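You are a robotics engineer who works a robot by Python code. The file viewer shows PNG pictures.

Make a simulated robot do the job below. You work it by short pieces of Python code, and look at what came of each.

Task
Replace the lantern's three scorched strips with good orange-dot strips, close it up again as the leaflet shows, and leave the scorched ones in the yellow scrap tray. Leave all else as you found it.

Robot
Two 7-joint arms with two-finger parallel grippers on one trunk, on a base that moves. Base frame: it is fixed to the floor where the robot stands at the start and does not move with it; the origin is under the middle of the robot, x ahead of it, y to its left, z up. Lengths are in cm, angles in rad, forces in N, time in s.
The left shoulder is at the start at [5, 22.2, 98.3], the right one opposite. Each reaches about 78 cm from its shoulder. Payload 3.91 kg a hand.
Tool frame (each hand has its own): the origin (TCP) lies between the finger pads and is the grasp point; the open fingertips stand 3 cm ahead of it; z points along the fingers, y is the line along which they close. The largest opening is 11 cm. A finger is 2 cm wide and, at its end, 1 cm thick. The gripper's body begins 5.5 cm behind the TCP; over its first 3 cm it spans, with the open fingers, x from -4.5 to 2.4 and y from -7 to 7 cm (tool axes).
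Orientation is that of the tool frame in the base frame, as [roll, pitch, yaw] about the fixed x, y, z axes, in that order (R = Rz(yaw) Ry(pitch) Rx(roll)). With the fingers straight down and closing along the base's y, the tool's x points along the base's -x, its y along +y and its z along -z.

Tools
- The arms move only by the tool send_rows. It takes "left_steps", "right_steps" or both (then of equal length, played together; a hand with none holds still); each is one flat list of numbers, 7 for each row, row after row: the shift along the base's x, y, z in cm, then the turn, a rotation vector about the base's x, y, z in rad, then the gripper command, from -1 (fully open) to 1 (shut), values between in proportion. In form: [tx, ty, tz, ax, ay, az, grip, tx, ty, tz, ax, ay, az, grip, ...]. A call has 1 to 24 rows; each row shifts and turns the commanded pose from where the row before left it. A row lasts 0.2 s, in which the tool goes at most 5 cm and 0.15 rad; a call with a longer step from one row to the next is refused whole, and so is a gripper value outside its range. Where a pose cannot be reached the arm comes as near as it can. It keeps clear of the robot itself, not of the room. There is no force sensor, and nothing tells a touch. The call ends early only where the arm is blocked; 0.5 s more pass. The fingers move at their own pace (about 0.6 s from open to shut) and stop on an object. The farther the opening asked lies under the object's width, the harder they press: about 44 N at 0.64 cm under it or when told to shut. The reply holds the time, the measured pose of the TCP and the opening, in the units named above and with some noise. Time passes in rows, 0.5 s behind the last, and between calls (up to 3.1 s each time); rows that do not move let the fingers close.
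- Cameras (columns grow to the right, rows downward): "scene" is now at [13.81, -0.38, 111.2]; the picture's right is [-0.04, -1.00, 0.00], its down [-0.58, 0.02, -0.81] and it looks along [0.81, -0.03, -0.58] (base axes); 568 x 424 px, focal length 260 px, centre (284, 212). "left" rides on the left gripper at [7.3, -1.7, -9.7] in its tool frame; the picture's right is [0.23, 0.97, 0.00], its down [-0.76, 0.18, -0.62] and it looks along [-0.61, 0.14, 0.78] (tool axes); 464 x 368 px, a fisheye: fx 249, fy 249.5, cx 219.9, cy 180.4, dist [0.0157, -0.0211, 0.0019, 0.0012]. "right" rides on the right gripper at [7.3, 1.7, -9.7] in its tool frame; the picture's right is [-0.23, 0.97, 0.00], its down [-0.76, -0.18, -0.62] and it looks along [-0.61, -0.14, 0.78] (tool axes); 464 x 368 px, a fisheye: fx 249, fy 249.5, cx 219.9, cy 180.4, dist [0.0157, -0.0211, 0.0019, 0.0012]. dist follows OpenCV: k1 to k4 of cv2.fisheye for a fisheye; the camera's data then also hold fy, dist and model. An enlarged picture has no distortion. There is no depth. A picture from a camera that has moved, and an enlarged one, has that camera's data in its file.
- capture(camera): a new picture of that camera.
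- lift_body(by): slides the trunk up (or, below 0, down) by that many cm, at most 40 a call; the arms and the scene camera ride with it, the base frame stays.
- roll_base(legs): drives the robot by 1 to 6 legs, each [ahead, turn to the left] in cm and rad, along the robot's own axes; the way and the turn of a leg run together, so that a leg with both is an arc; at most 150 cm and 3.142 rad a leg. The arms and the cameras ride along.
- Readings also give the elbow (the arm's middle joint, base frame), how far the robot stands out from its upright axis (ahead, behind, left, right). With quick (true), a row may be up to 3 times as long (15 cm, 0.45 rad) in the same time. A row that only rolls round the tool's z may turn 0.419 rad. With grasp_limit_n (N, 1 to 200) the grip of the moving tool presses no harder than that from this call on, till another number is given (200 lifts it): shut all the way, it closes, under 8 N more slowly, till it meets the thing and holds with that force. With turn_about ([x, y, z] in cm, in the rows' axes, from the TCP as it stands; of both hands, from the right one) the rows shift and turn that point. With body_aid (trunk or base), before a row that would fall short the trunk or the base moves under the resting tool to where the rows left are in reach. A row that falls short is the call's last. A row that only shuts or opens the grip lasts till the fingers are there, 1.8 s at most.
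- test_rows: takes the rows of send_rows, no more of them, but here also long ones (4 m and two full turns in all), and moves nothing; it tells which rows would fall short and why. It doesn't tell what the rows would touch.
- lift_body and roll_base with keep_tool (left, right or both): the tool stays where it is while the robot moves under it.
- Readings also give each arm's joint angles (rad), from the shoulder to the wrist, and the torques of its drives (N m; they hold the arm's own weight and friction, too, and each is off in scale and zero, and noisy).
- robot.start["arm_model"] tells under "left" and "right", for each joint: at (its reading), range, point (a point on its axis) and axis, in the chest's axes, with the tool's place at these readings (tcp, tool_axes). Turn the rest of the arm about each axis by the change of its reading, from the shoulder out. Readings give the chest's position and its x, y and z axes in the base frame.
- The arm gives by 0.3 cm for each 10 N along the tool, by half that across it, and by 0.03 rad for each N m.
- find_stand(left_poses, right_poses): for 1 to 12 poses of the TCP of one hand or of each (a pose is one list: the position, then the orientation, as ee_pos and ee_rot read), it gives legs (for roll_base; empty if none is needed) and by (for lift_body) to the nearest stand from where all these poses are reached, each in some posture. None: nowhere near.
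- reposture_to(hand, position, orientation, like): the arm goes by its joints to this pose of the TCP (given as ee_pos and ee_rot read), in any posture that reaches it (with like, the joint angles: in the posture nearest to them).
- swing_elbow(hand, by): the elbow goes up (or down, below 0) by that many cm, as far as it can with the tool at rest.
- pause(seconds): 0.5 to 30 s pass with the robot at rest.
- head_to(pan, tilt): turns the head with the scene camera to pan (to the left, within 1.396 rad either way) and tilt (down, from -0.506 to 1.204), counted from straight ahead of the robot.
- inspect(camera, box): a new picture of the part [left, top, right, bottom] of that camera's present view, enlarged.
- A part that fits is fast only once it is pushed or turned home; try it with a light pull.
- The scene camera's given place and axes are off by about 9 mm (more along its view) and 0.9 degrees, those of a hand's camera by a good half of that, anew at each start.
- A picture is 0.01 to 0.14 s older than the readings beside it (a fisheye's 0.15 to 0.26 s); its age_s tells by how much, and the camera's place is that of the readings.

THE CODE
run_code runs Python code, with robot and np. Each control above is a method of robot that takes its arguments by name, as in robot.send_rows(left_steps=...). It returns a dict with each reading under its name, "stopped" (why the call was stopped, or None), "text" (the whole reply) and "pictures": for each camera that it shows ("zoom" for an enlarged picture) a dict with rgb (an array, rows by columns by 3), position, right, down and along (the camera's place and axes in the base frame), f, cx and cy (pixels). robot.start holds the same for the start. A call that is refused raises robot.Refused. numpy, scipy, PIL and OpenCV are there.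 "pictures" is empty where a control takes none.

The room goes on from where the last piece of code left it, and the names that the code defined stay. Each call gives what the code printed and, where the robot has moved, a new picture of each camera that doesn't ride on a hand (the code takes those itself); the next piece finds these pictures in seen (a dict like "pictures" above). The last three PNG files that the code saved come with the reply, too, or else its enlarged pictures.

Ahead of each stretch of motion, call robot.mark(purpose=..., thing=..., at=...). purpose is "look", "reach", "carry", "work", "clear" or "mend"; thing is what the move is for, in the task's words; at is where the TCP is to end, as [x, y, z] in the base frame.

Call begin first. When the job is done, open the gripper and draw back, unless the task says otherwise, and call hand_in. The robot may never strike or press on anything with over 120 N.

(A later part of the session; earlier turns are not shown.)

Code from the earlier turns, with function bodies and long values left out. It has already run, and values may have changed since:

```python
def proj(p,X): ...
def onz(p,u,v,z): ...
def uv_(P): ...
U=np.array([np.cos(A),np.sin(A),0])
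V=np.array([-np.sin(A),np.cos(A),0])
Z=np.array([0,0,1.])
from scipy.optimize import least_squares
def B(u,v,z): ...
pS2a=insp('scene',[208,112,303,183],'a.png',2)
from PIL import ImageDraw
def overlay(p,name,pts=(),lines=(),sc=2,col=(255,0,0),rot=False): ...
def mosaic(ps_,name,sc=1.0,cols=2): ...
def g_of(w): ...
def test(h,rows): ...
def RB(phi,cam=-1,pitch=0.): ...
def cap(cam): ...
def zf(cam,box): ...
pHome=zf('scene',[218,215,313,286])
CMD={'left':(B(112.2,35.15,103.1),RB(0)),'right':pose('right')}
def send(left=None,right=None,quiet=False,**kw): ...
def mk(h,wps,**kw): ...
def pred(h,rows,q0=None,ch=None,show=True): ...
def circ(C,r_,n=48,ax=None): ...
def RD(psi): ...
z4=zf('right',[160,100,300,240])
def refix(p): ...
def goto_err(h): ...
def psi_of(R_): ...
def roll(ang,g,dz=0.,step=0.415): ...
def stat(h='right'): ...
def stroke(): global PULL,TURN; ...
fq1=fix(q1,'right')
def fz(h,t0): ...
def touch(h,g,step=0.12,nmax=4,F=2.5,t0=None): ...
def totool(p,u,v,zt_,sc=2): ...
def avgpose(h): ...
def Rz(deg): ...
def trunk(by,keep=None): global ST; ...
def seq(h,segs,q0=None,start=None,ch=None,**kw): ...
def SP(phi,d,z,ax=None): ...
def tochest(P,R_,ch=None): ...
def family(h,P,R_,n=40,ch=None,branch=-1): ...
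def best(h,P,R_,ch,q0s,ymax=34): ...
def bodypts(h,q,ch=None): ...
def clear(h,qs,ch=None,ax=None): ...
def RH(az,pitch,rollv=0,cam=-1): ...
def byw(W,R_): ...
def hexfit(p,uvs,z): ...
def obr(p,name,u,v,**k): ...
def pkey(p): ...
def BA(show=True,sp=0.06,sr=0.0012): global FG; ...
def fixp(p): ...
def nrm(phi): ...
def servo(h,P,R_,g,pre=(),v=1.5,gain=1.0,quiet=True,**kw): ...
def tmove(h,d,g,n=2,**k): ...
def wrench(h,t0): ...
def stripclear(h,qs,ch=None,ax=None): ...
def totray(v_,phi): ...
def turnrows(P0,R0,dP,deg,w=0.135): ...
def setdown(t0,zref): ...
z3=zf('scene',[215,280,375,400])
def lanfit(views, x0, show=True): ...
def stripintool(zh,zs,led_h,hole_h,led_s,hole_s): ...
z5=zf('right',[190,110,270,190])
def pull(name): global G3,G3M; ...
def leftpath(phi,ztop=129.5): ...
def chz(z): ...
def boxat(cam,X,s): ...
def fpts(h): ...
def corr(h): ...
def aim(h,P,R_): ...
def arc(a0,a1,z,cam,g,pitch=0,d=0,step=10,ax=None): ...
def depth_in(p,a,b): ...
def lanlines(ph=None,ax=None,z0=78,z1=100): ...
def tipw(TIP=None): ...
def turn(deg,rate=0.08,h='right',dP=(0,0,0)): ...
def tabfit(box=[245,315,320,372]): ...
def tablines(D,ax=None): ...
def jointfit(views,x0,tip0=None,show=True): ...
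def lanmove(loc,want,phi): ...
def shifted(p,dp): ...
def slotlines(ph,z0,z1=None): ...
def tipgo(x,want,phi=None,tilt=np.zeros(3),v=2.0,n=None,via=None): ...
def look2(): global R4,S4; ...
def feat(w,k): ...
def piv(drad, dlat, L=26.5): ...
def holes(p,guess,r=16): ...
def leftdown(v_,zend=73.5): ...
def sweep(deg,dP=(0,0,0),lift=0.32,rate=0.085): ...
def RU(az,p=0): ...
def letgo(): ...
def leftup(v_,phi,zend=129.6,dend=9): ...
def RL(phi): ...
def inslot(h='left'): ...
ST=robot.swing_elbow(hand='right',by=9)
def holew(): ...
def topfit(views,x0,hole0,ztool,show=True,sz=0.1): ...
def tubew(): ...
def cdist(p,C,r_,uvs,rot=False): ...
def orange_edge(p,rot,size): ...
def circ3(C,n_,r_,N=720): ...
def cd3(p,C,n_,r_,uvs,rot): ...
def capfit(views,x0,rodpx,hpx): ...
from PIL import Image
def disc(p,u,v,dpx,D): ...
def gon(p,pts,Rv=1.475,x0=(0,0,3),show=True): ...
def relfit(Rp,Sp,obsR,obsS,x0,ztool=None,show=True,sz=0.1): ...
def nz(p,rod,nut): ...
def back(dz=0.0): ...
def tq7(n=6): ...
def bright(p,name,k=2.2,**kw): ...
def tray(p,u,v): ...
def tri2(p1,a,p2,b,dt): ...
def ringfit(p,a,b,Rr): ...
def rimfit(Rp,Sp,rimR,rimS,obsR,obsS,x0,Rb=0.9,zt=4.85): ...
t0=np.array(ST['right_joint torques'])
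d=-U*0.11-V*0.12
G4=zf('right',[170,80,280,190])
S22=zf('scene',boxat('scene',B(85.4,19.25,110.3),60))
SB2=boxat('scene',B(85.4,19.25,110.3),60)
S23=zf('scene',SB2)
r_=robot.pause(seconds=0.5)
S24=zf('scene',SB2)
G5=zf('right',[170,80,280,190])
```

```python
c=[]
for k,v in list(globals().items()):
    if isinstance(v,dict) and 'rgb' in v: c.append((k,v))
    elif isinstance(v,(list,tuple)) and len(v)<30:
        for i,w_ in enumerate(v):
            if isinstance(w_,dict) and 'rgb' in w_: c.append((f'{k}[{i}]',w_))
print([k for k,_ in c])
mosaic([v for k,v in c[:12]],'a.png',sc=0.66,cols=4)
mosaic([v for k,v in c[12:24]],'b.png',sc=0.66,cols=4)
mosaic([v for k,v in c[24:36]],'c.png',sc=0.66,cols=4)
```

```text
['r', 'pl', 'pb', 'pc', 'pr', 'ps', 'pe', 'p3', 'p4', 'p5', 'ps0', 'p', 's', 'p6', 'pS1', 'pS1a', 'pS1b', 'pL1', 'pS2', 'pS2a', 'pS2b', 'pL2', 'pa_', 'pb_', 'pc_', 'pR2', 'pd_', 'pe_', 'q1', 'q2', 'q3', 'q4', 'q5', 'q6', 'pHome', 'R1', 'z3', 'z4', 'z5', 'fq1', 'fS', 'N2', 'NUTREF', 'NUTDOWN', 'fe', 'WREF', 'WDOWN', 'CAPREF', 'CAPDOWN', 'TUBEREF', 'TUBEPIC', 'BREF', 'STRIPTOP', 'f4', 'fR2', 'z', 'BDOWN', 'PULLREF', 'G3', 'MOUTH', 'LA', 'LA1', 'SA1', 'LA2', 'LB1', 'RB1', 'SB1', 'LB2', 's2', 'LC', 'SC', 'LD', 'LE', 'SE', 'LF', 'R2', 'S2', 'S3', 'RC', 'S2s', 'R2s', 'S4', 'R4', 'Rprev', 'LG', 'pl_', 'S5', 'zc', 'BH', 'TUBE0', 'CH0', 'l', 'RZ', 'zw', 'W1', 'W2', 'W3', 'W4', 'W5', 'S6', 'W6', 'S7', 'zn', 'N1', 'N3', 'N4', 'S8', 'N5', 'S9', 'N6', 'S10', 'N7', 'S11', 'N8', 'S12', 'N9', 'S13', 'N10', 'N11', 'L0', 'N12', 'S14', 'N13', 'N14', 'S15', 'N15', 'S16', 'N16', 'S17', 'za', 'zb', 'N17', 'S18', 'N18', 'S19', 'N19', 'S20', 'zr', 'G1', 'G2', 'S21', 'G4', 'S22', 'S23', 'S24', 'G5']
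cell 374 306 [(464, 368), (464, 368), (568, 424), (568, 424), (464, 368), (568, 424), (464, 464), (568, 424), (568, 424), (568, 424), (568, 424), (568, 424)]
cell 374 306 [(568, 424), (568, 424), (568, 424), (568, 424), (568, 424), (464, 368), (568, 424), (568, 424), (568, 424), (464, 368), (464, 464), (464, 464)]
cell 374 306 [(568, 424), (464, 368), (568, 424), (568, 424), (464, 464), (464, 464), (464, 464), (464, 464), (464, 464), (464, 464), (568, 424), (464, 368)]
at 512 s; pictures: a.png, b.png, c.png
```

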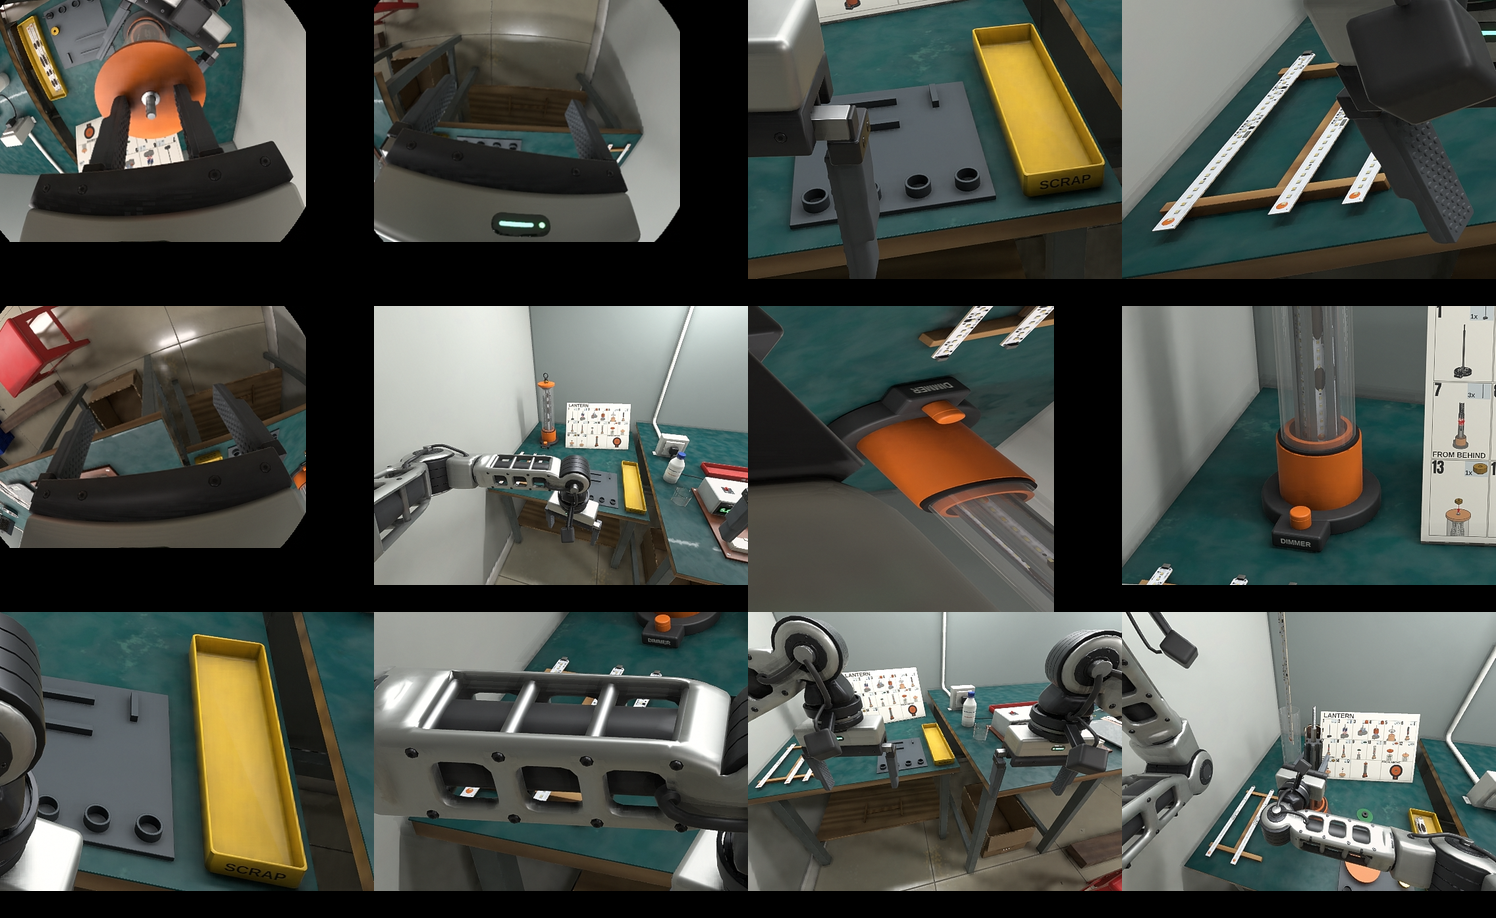

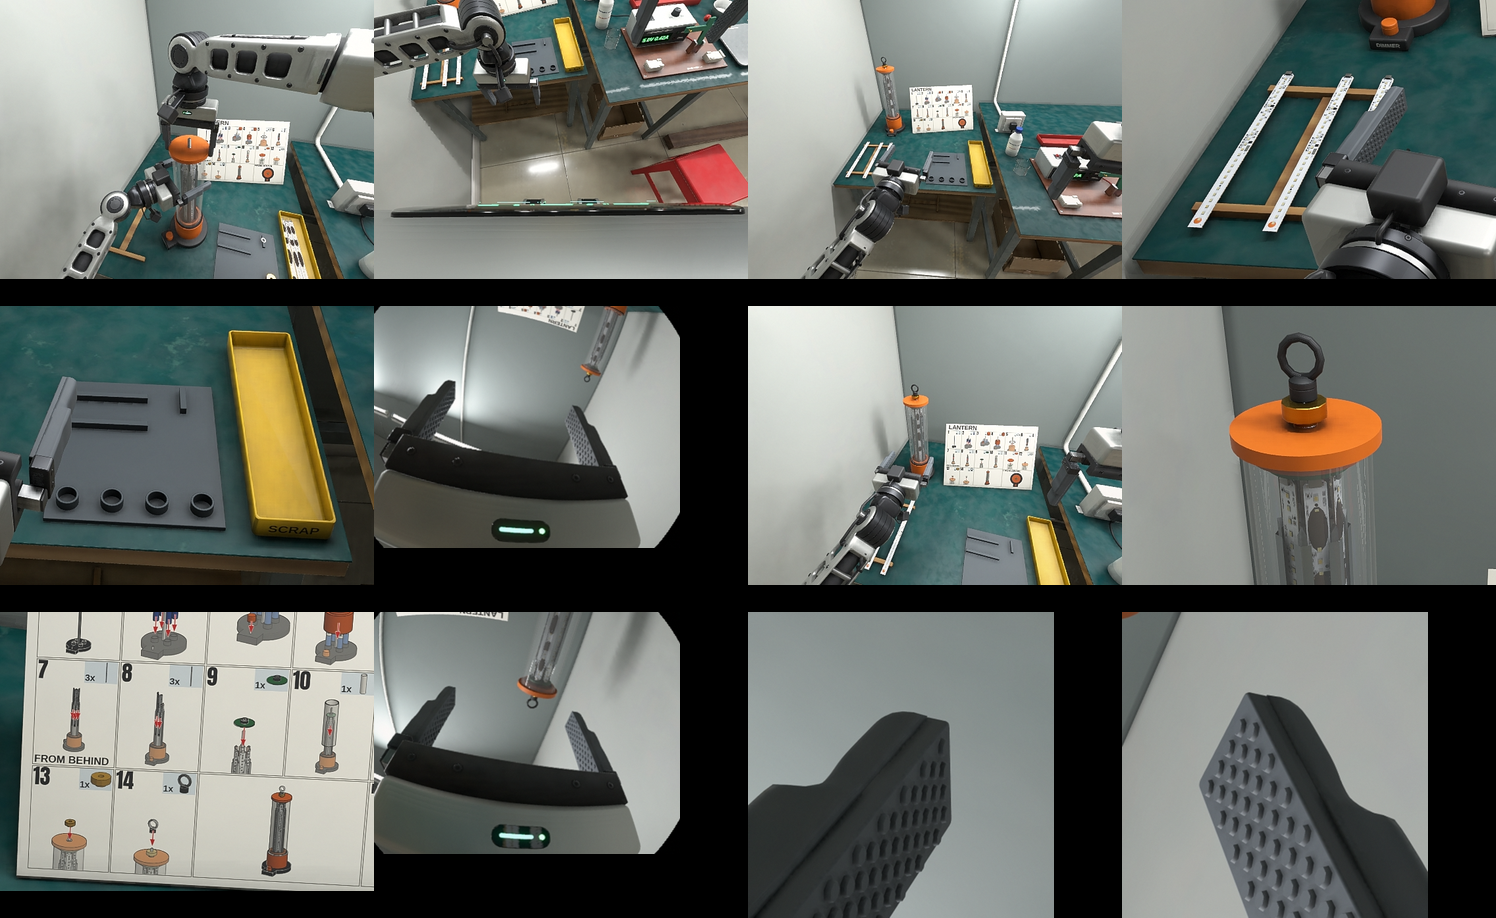

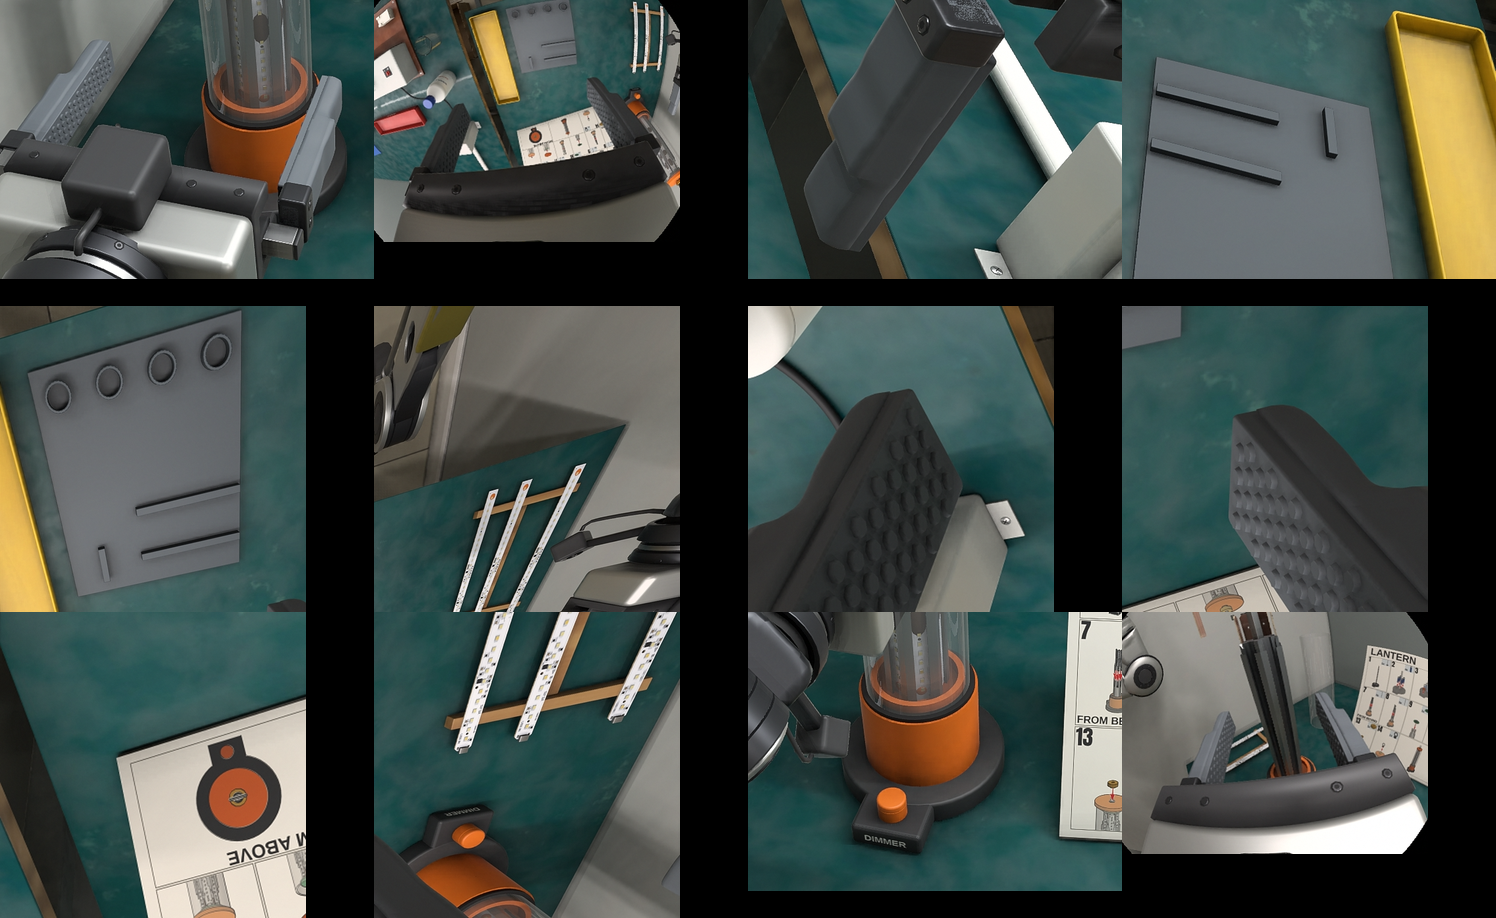

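```python
im=Image.fromarray(np.asarray(pS2a['rgb']).astype(np.uint8)).crop((200,20,350,220)).resize((900,1200),Image.BICUBIC); im.save('a.png')
mosaic([z3,z4,z5,fq1],'b.png',sc=1.3,cols=2)
print(uv_(pS2a['position']),pS2a['f'])
```

```text
cell 738 603 [(568, 424), (464, 464), (464, 464), (464, 464)]
[ 52.842  11.495 132.87 ] 1550.0
at 512 s; pictures: a.png, b.png
```

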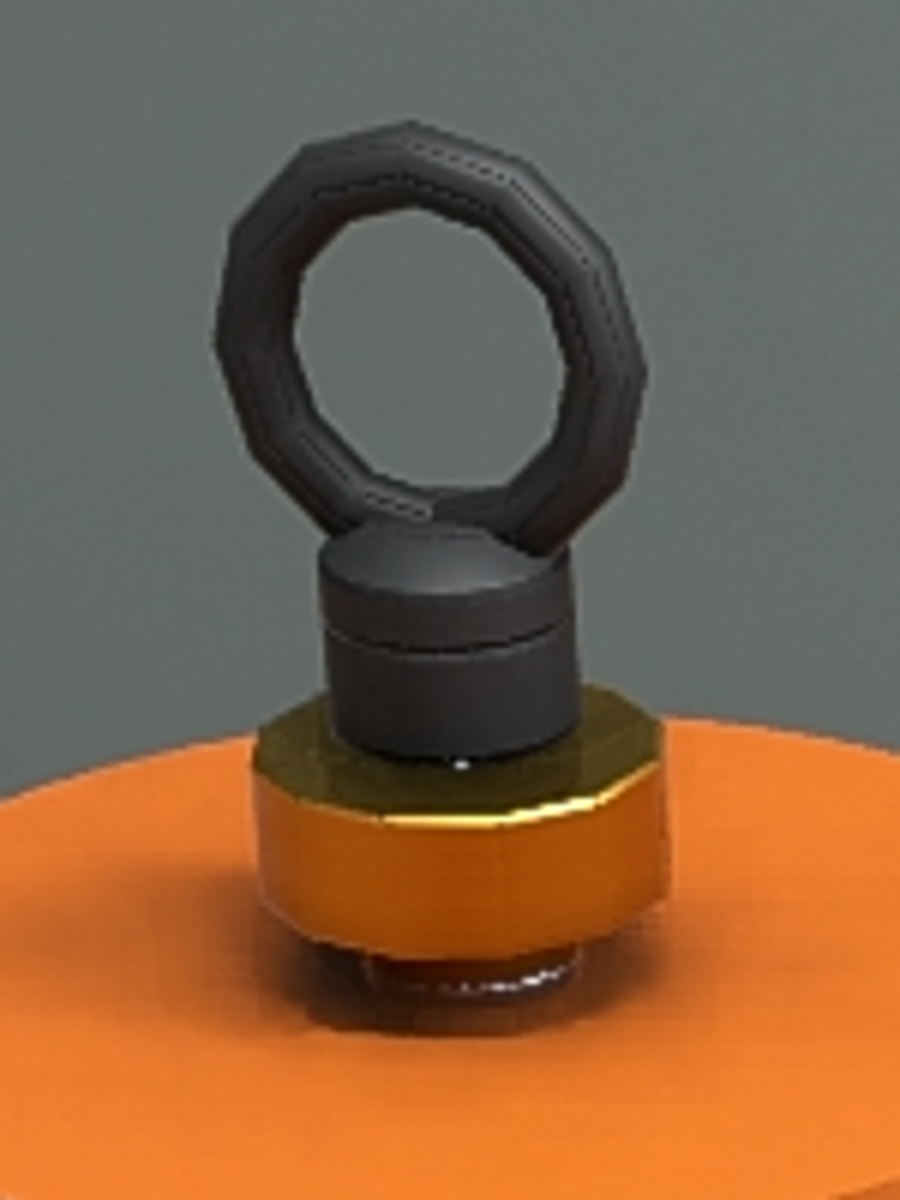

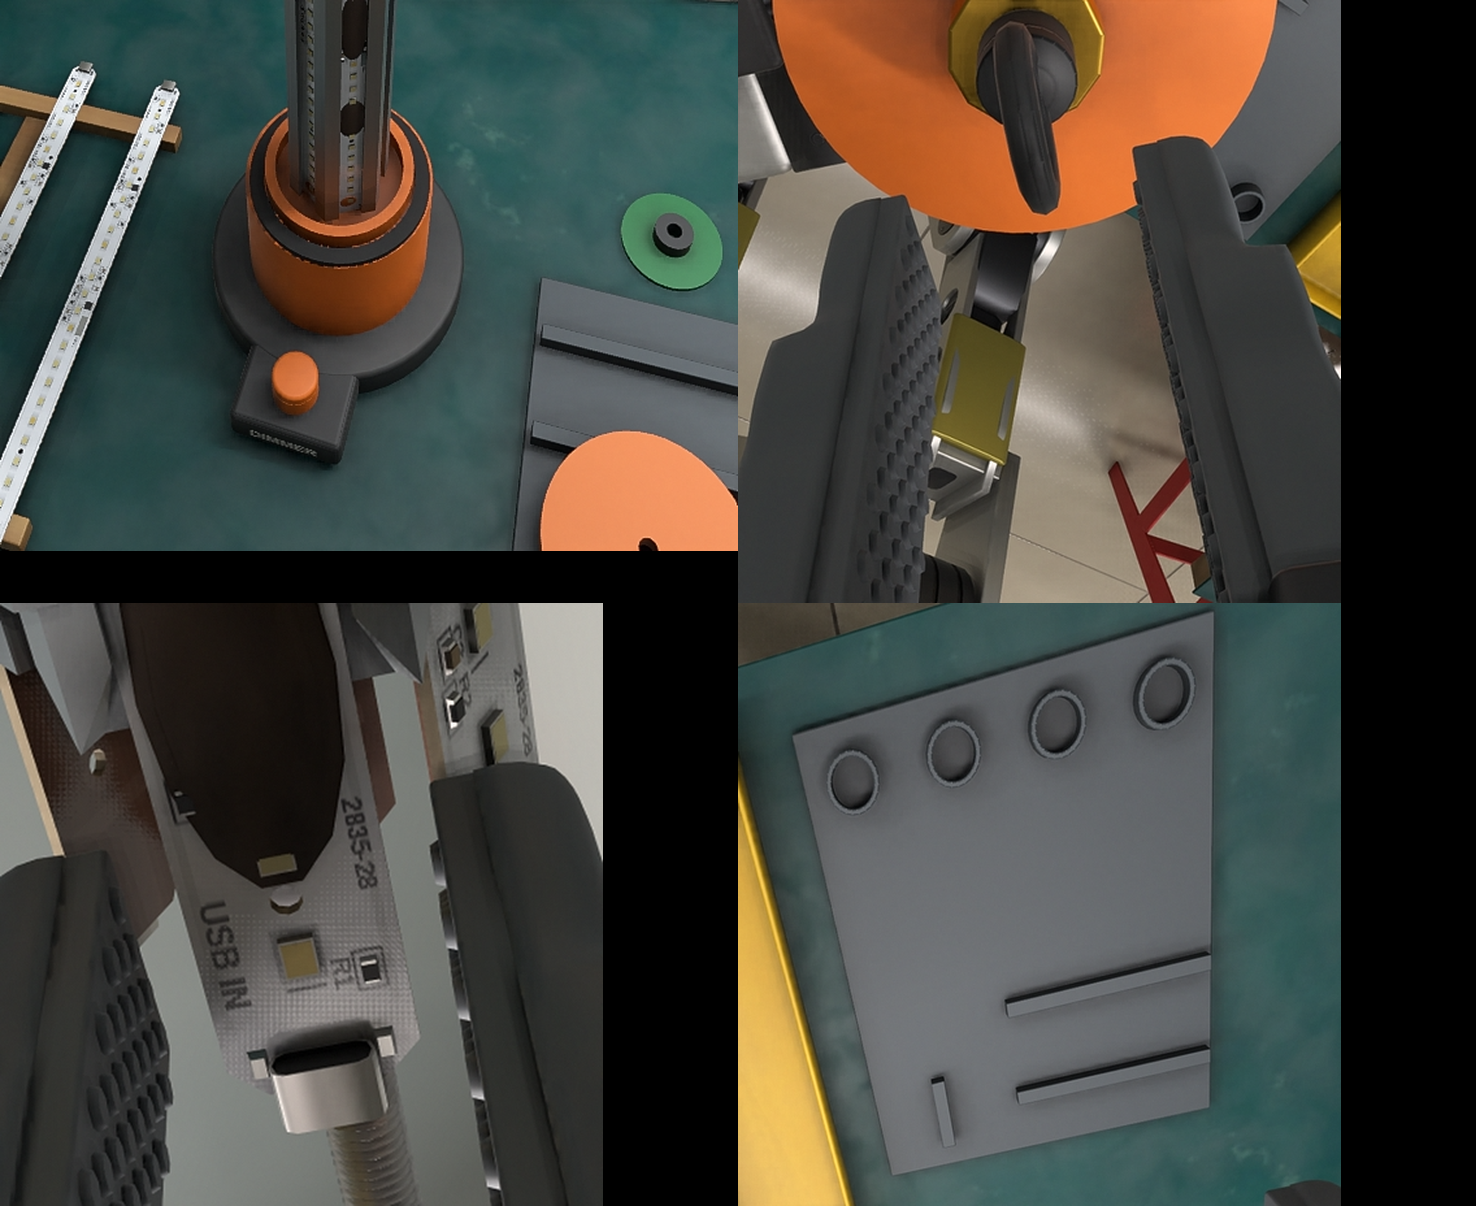

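```python
send(right=[[0,0,-0.2,0,0,0,1],[0,0,-0.2,0,0,0,1]],quiet=True); stat(); print(fz('right',t0),wrench('right',t0))
S25=zf('scene',SB2); overlay(S25,'a.png')
```

```text
[ 85.461  19.223 113.537] cmd [ 85.27  19.38 113.09] psi -133.2 -133.5 tq [4.27, 0.2, 2.65, 1.22, 0.32, -0.39, 0.06] w 0.53 q7 0.34
13.547362494711415 [ -2.738  -0.421 -12.838]
at 513 s; pictures: scene, a.png
```

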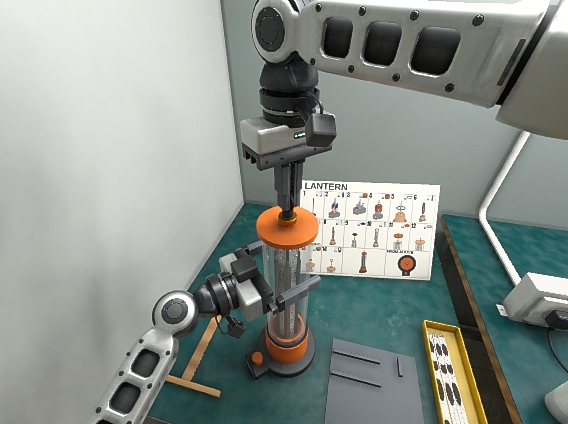

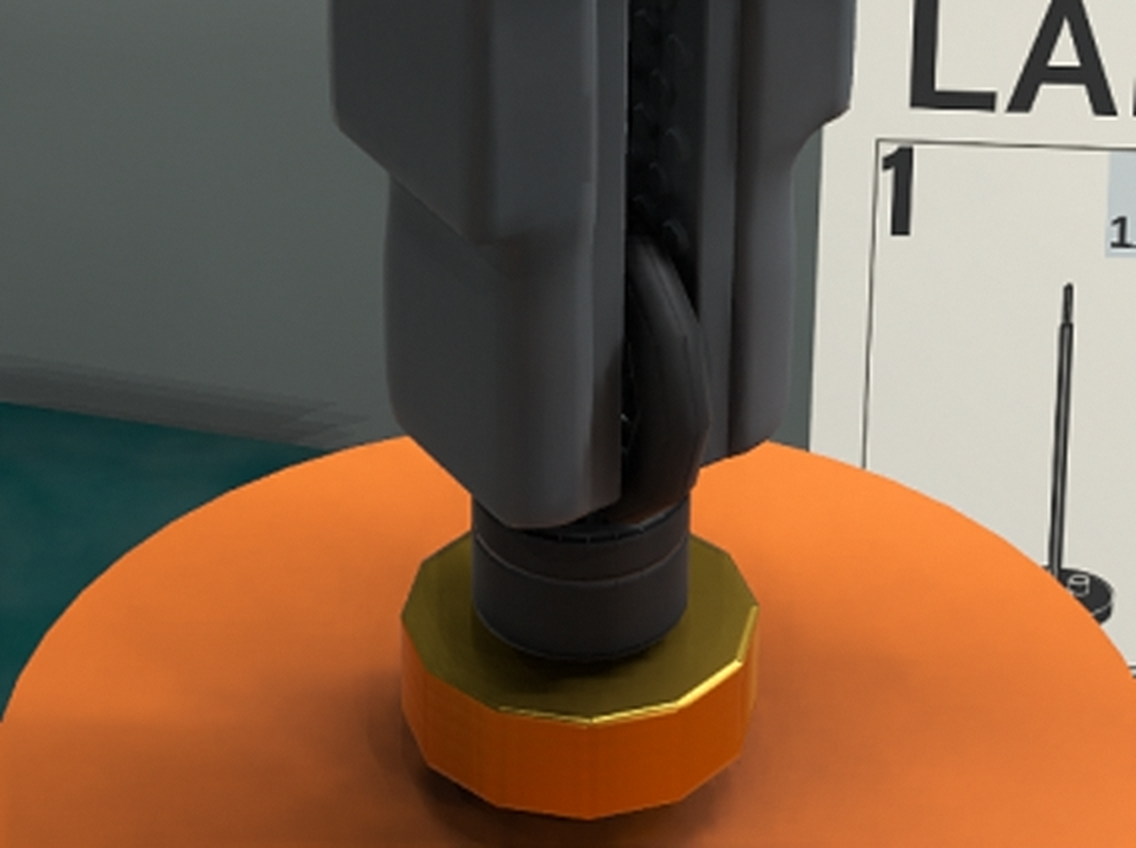

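```python
def gapfit(p,nutpts,seam,bottom,C0,conv):
    # nut top rim at height z0, barrel seam / bottom rim at z0+g(+0.8), common axis
    def f(x):
        C=B(x[0],x[1],0); r=[]
        for u,v in nutpts: X=onz(p,*conv(u,v),108.55); r.append(np.linalg.norm((X-C)[:2])-x[3])
        for u,v in seam: X=onz(p,*conv(u,v),108.55+x[2]+0.8); r.append(np.linalg.norm((X-C)[:2])-x[4])
        for u,v in bottom: X=onz(p,*conv(u,v),108.55+x[2]); r.append(np.linalg.norm((X-C)[:2])-x[4])
        return np.array(r)
    s=least_squares(f,[*C0,0.2,1.46,0.9]); print(np.round(s.x,3),np.abs(s.fun).max().round(3)); return s.x
cv0=lambda u,v:(200+u/6,20+v/6)
c0=uv_(onz(pS2a,*cv0(458,750),108.55)); print(c0)
nut0=[(252,752),(270,720),(300,703),(590,685),(640,700),(665,735),(660,770),(598,808),(497,822),(382,820),(292,798)]
xo=gapfit(pS2a,nut0,[(324,615),(345,635),(400,650),(450,651),(500,646),(550,630),(575,605)],[(333,722),(360,745),(410,757),(460,758),(520,750),(560,735),(582,708)],c0[:2],cv0)
im=Image.fromarray(np.asarray(pS2a['rgb']).astype(np.uint8)).crop((230,115,330,195)).resize((1200,960),Image.BICUBIC); im=Image.fromarray(np.clip(np.asarray(im).astype(float)*1.8,0,255).astype(np.uint8)); d=ImageDraw.Draw(im)
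for zz,rr in ((108.55,xo[3]),(108.55+xo[2],xo[4]),(108.55+xo[2]+0.8,xo[4])):
    q=(proj(pS2a,circ(B(xo[0],xo[1],zz),rr))-[230,115])*12; d.line([tuple(a) for a in q],fill=(0,255,0))
im.save('a.png')
cv1=lambda u,v:(u/2,v/2)
nut1=[(402,615),(423,562),(730,553),(759,605),(742,662),(681,706),(591,723),(497,711),(428,672)]
x1=gapfit(S25,nut1,[(472,520),(490,550),(530,573),(580,581),(630,573),(670,551),(689,520)],[(474,600),(492,631),(530,653),(580,661),(630,654),(670,631),(687,600)],[85.35,19.25],cv1)
```

```text
[112.456  34.551 108.55 ]
[112.518  34.553   0.226   1.467   0.87 ] 0.085
[85.469 19.232  0.182  1.491  0.885] 0.023
at 513 s; pictures: a.png
```

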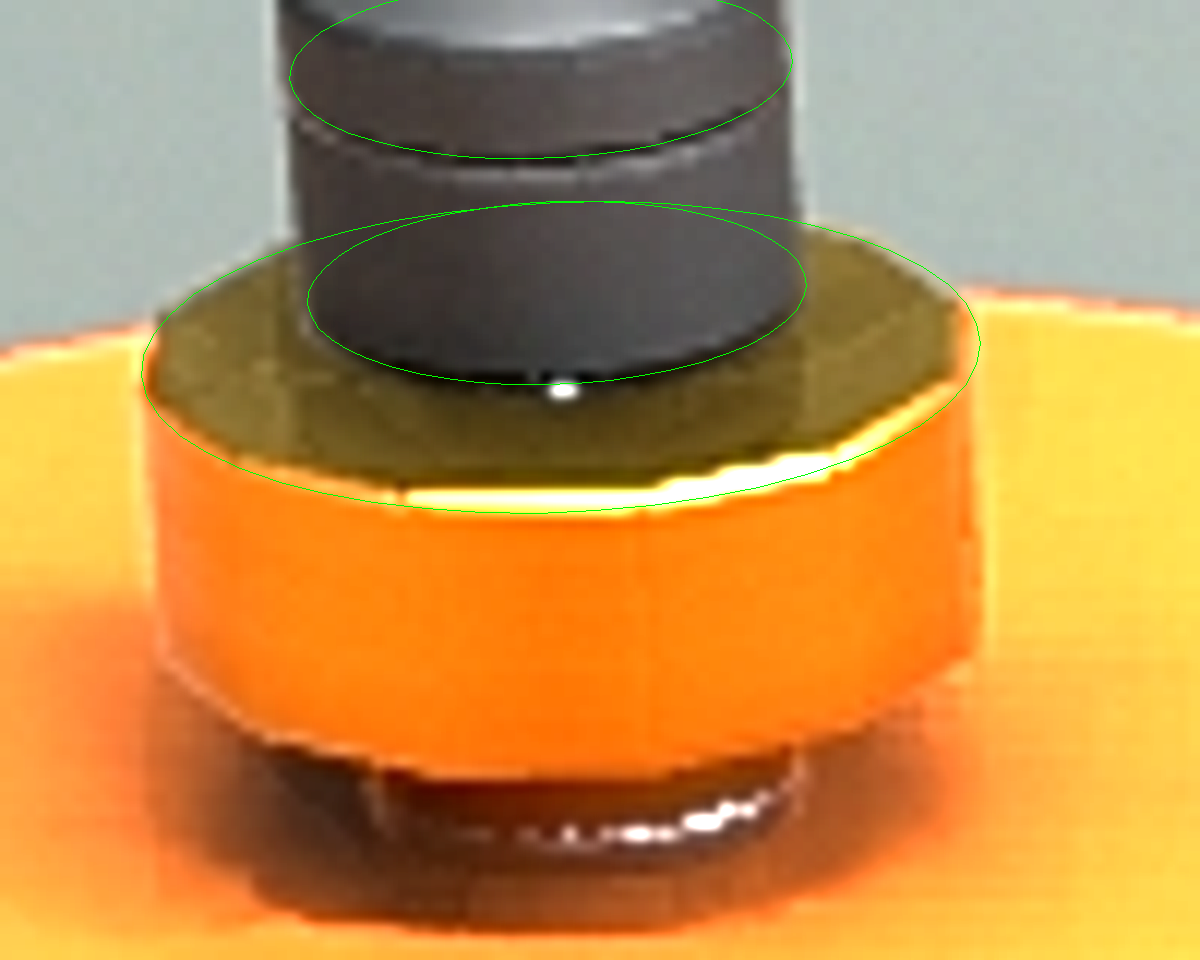

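```python
send(right=[[0,0,0.45,0,0,0,1],[0,0,0.25,0,0,0,1],[0,0,0.15,0,0,0,1]],quiet=True); stat(); print(fz('right',t0),wrench('right',t0))
r_=robot.pause(seconds=0.5); ST=r_ if 'right_joint torques' in r_ else ST; print(fz('right',t0))
S26=zf('scene',SB2); overlay(S26,'a.png')
```

```text
[ 85.408  19.227 113.53 ] cmd [ 85.27  19.38 113.94] psi -133.1 -133.5 tq [9.18, 1.34, 7.75, -0.8, 0.38, -0.49, -0.13] w 0.53 q7 0.34
-1.258086716393995 [-3.202 -0.747  2.071]
-1.806719753122316
at 514 s; pictures: scene, a.png
```

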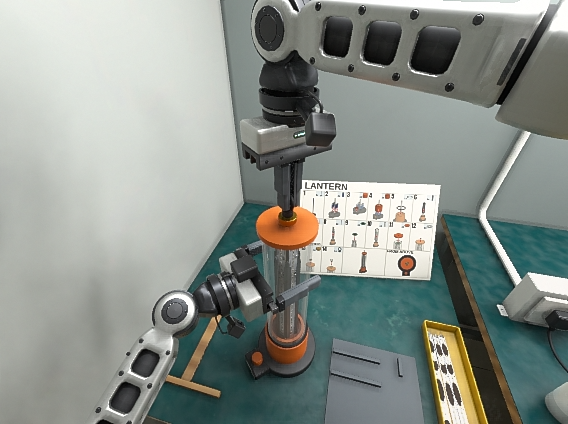

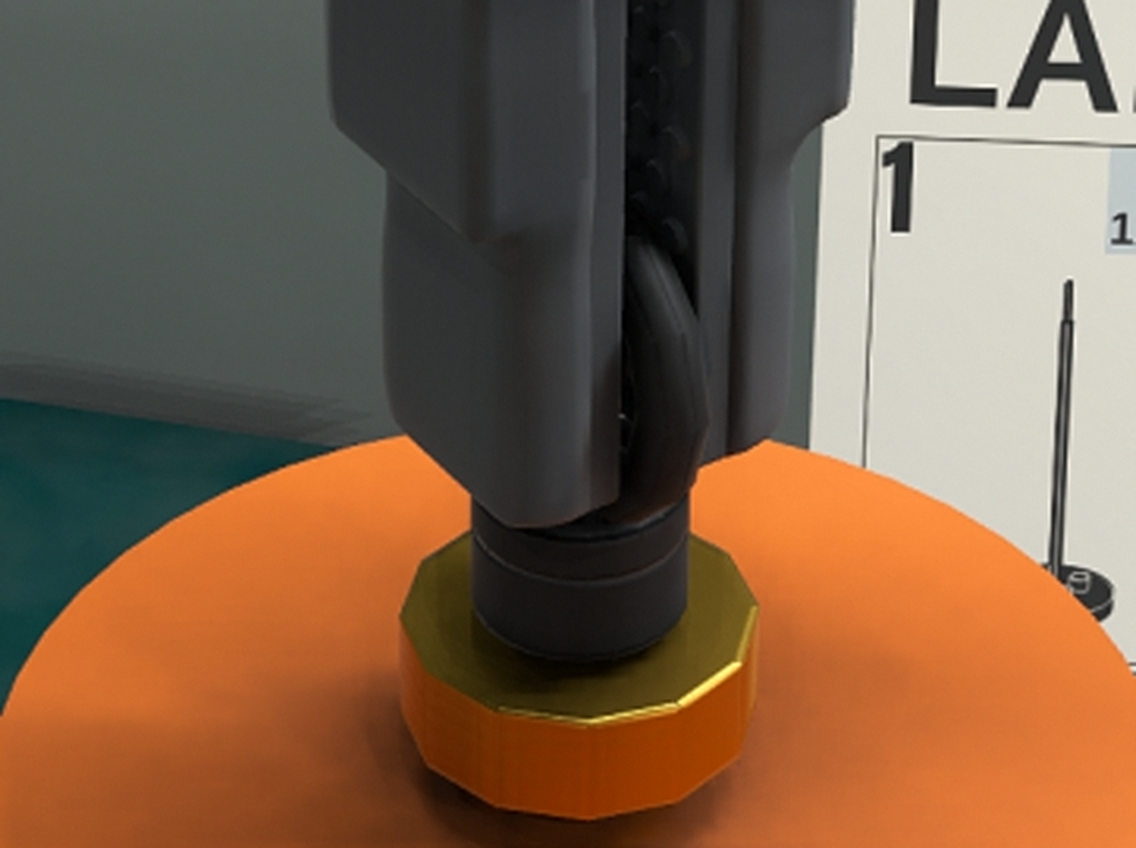

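```python
send(right=[[0,0,0.1,0,0,0,1]],quiet=True); stat(); print(fz('right',t0),wrench('right',t0))
ST=robot.pause(seconds=0.5); print(fz('right',t0),wrench('right',t0))
S27=zf('scene',SB2); overlay(S27,'a.png')
```

```text
[ 85.415  19.233 113.537] cmd [ 85.27  19.38 114.04] psi -133.1 -133.5 tq [10.21, 1.51, 8.64, -1.3, 0.44, -0.45, -0.12] w 0.53 q7 0.34
-4.216306948806558 [-3.017 -0.951  5.027]
-4.417071826153899 [-2.303 -1.498  5.161]
at 515 s; pictures: scene, a.png
```

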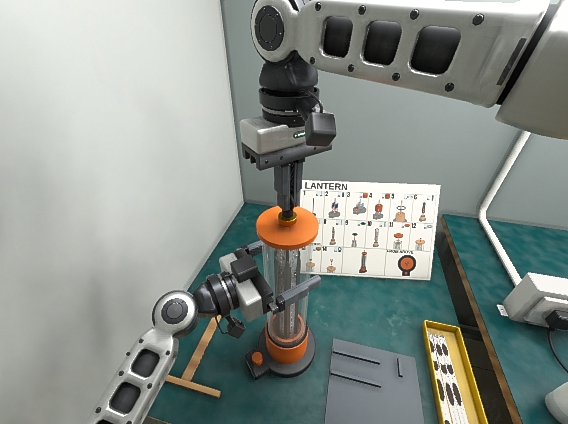

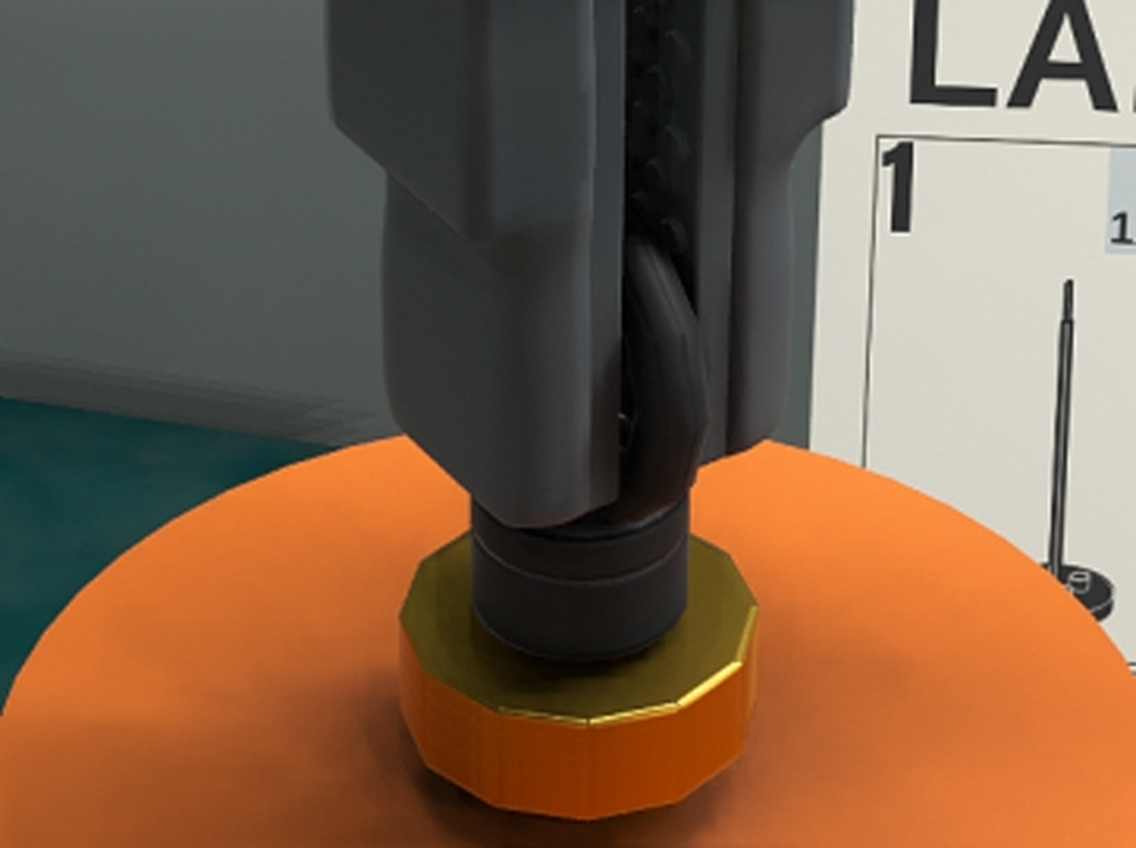

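```python
robot.mark(purpose='clear',thing='ring nut',at=list(map(float,B(76,-14,112))))
send(right=[[0,0,-0.2,0,0,0,g_of(4.0)],[0,0,0,0,0,0,g_of(4.0)]],quiet=True)
rows=mk('right',[(B(85.27,19.38,117.6),None,g_of(5)),(B(82,8,118),RD(215),g_of(8)),(B(76,-14,112),RD(190),-1)])
print(len(rows),test('right',rows)); pred('right',rows)
send(right=rows)
robot.pause(seconds=0.5)
S28=zf('scene',boxat('scene',B(85.4,19.25,109.5),80)); overlay(S28,'a.png')
s=cap('scene'); overlay(s,'b.png',lines=[circ(B(115,35,66),7.5)])
r=cap('right'); overlay(r,'c.png',lines=[circ(B(115,35,66),7.5)])
```

```text
11 every row is in reach
right rows 11: q end [ 2.    1.05 -1.72  2.08  1.87 -1.66  0.86] margin 0.23 (j2) maxdq 0.20 elbow v -37.8..-6.1 z>=127.3 end [ 59.8 -37.8 127.3] wrist v<=19.2 err 0.00
t 518.2 stopped None
 right uvz [ 76.172 -14.349 111.61 ] z-axis [ 0.003  0.004 -1.   ] x-axis [-0.984 -0.176 -0.004] w 10.83 q [ 2.01  1.05 -1.74  2.09  1.86 -1.64  0.85] tq [ 6.14 -3.36  7.85 -1.05  0.06  0.01  0.01] elbow [ 59.8 -38.  127.6]
  meas-cmd right [ 0.172 -0.349 -0.39 ] [ 4.236 -3.311  2.067]
at 519 s; pictures: scene, a.png, b.png, c.png
```

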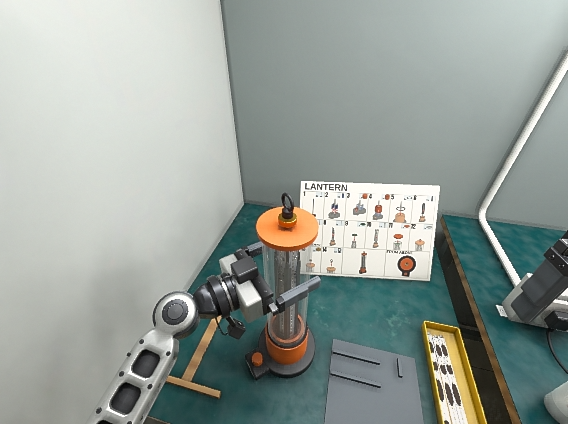

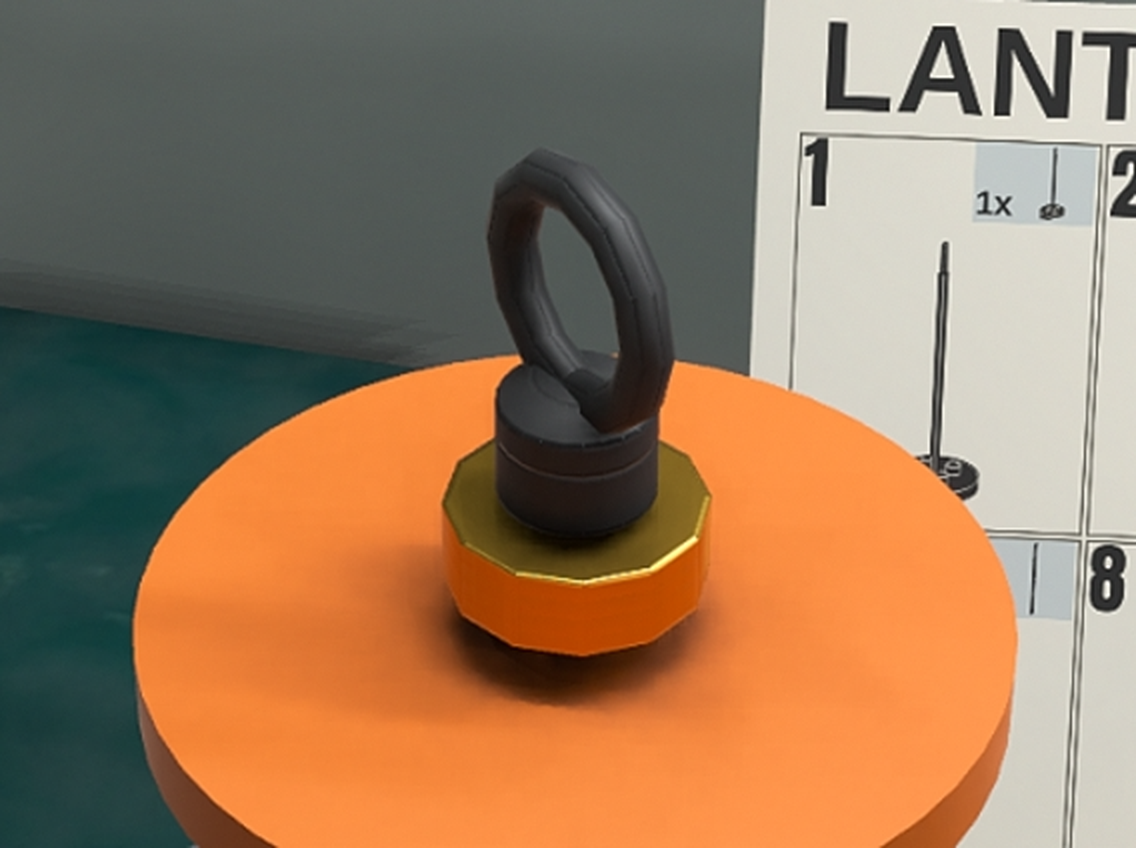

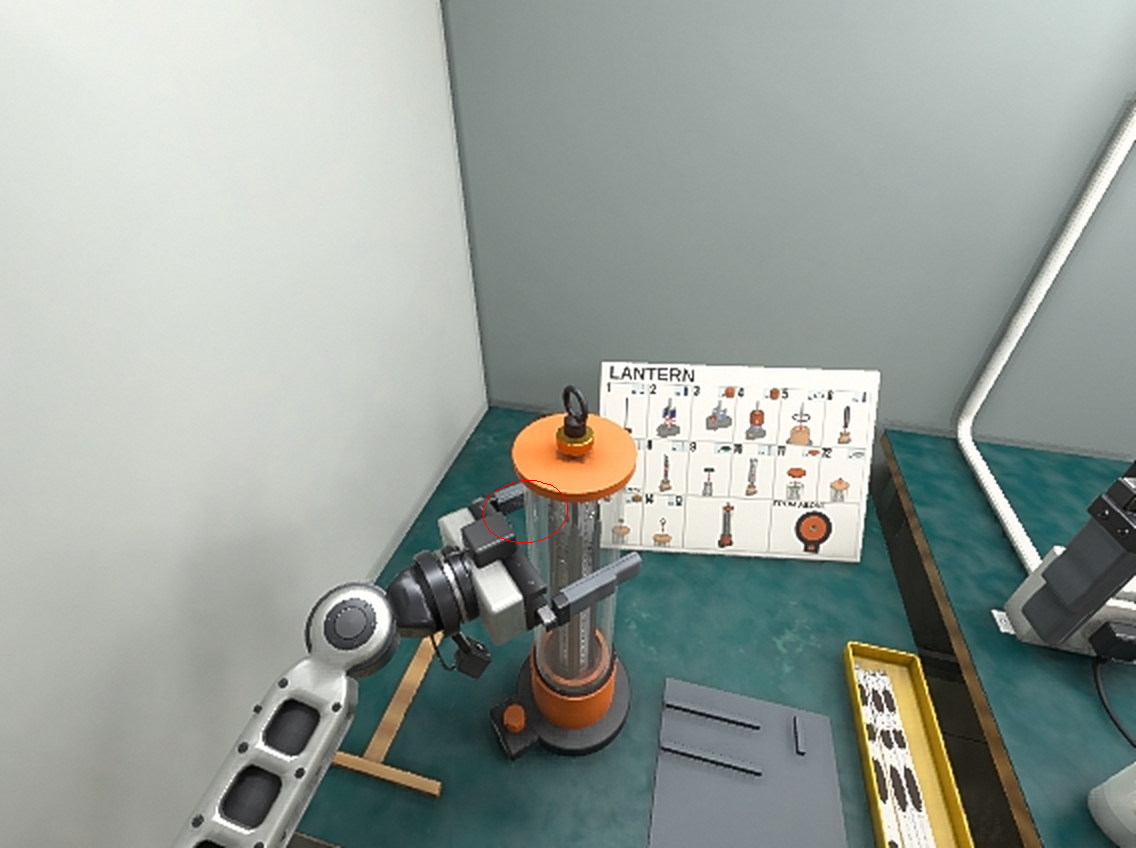

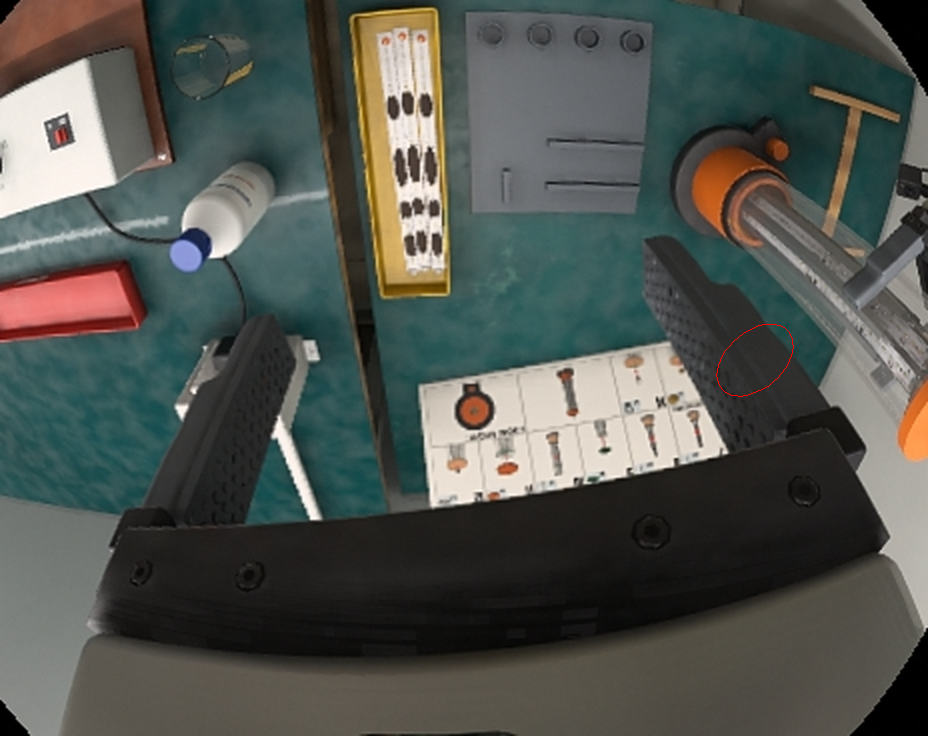

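```python
print('rack',uv_(onz(s,440/2,789/2,67)),uv_(onz(r,812/2,90/2,67)),uv_(onz(r,898/2,118/2,67)),uv_(onz(r,830/2,245/2,67)),uv_(onz(r,858/2,254/2,67)))
print('leaflet',uv_(onz(s,860/2,560/2,66)),uv_(onz(s,622/2,549/2,66)))
print('corner',uv_(onz(s,490/2,407/2,65.9)))
stat('left'); print(ST['left_joint angles'],ST['left_elbow'] if 'left_elbow' in ST else [k for k in ST])
print('home check', uv_(onz(pHome,*(np.array([287,220])),70)) , uv_(pHome['position']))
overlay(pHome,'a.png',lines=[circ(B(115,35,68.2),7.3),circ(B(115,35,66),7.3)],col=(0,255,0))
for name,wps in {'A':[(B(85.0,19.27,101.5),None,1),(B(87,20,103),RB(-43),1),(B(96,25,103),RB(-28),1),(B(104,33.5,103),RB(-8),1),(B(114.5,35,102),RB(0),1),(B(114.5,35,99.5),None,1)]}.items():
    rows=mk('left',wps,v=2.5,w=0.07); print(name,len(rows),test('left',rows)); o=pred('left',rows); print(np.round(o['el'],1))
```

```text
rack [71.657 31.064 67.   ] [71.424 31.142 67.   ] [71.434 49.543 67.   ] [92.843 41.09  67.   ] [93.867 48.187 67.   ]
leaflet [117.287 -20.456  66.   ] [110.369  16.977  66.   ]
corner [143.531  52.594  65.9  ]
[85.039 19.574 97.652] cmd [85.004 19.266 97.8  ] psi -116.0 145.0 tq [5.88, -0.37, 2.26, 5.96, 0.49, 0.21, 0.2] w 10.98 q7 -1.129
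[-0.101, 0.161, -0.061, 1.965, 1.389, -0.705, -1.129] [36.3, 43.39, 91.77]
home check [112.107  32.726  70.   ] [ 54.116  11.9   132.841]
A 19 every row is in reach
left rows 19: q end [ 0.79  0.13 -0.13  0.78  0.91  0.02 -0.73] margin 0.38 (j2) maxdq 0.18 elbow v 31.0..36.4 z>=91.6 end [ 66.8  34.9 101.6] wrist v<=36.3 err 0.00
[[ 43.8  36.2  91.6]
 [ 44.6  36.4  91.7]
 [ 46.4  36.2  91.7]
 [ 47.7  35.7  91.7]
 [ 49.   35.2  91.8]
 [ 50.3  34.7  92. ]
 [ 51.6  34.1  92.2]
 [ 52.8  33.6  92.5]
 [ 53.8  33.1  92.8]
 [ 54.8  32.6  93.1]
 [ 55.9  32.   93.5]
 [ 57.1  31.5  94.1]
 [ 58.5  31.   94.8]
 [ 60.4  31.   95.9]
 [ 62.3  31.1  97.2]
 [ 64.2  31.4  98.7]
 [ 66.3  32.2 100.7]
 [ 66.8  34.1 101.5]
 [ 66.8  34.9 101.6]]
at 519 s; pictures: scene, a.png
```

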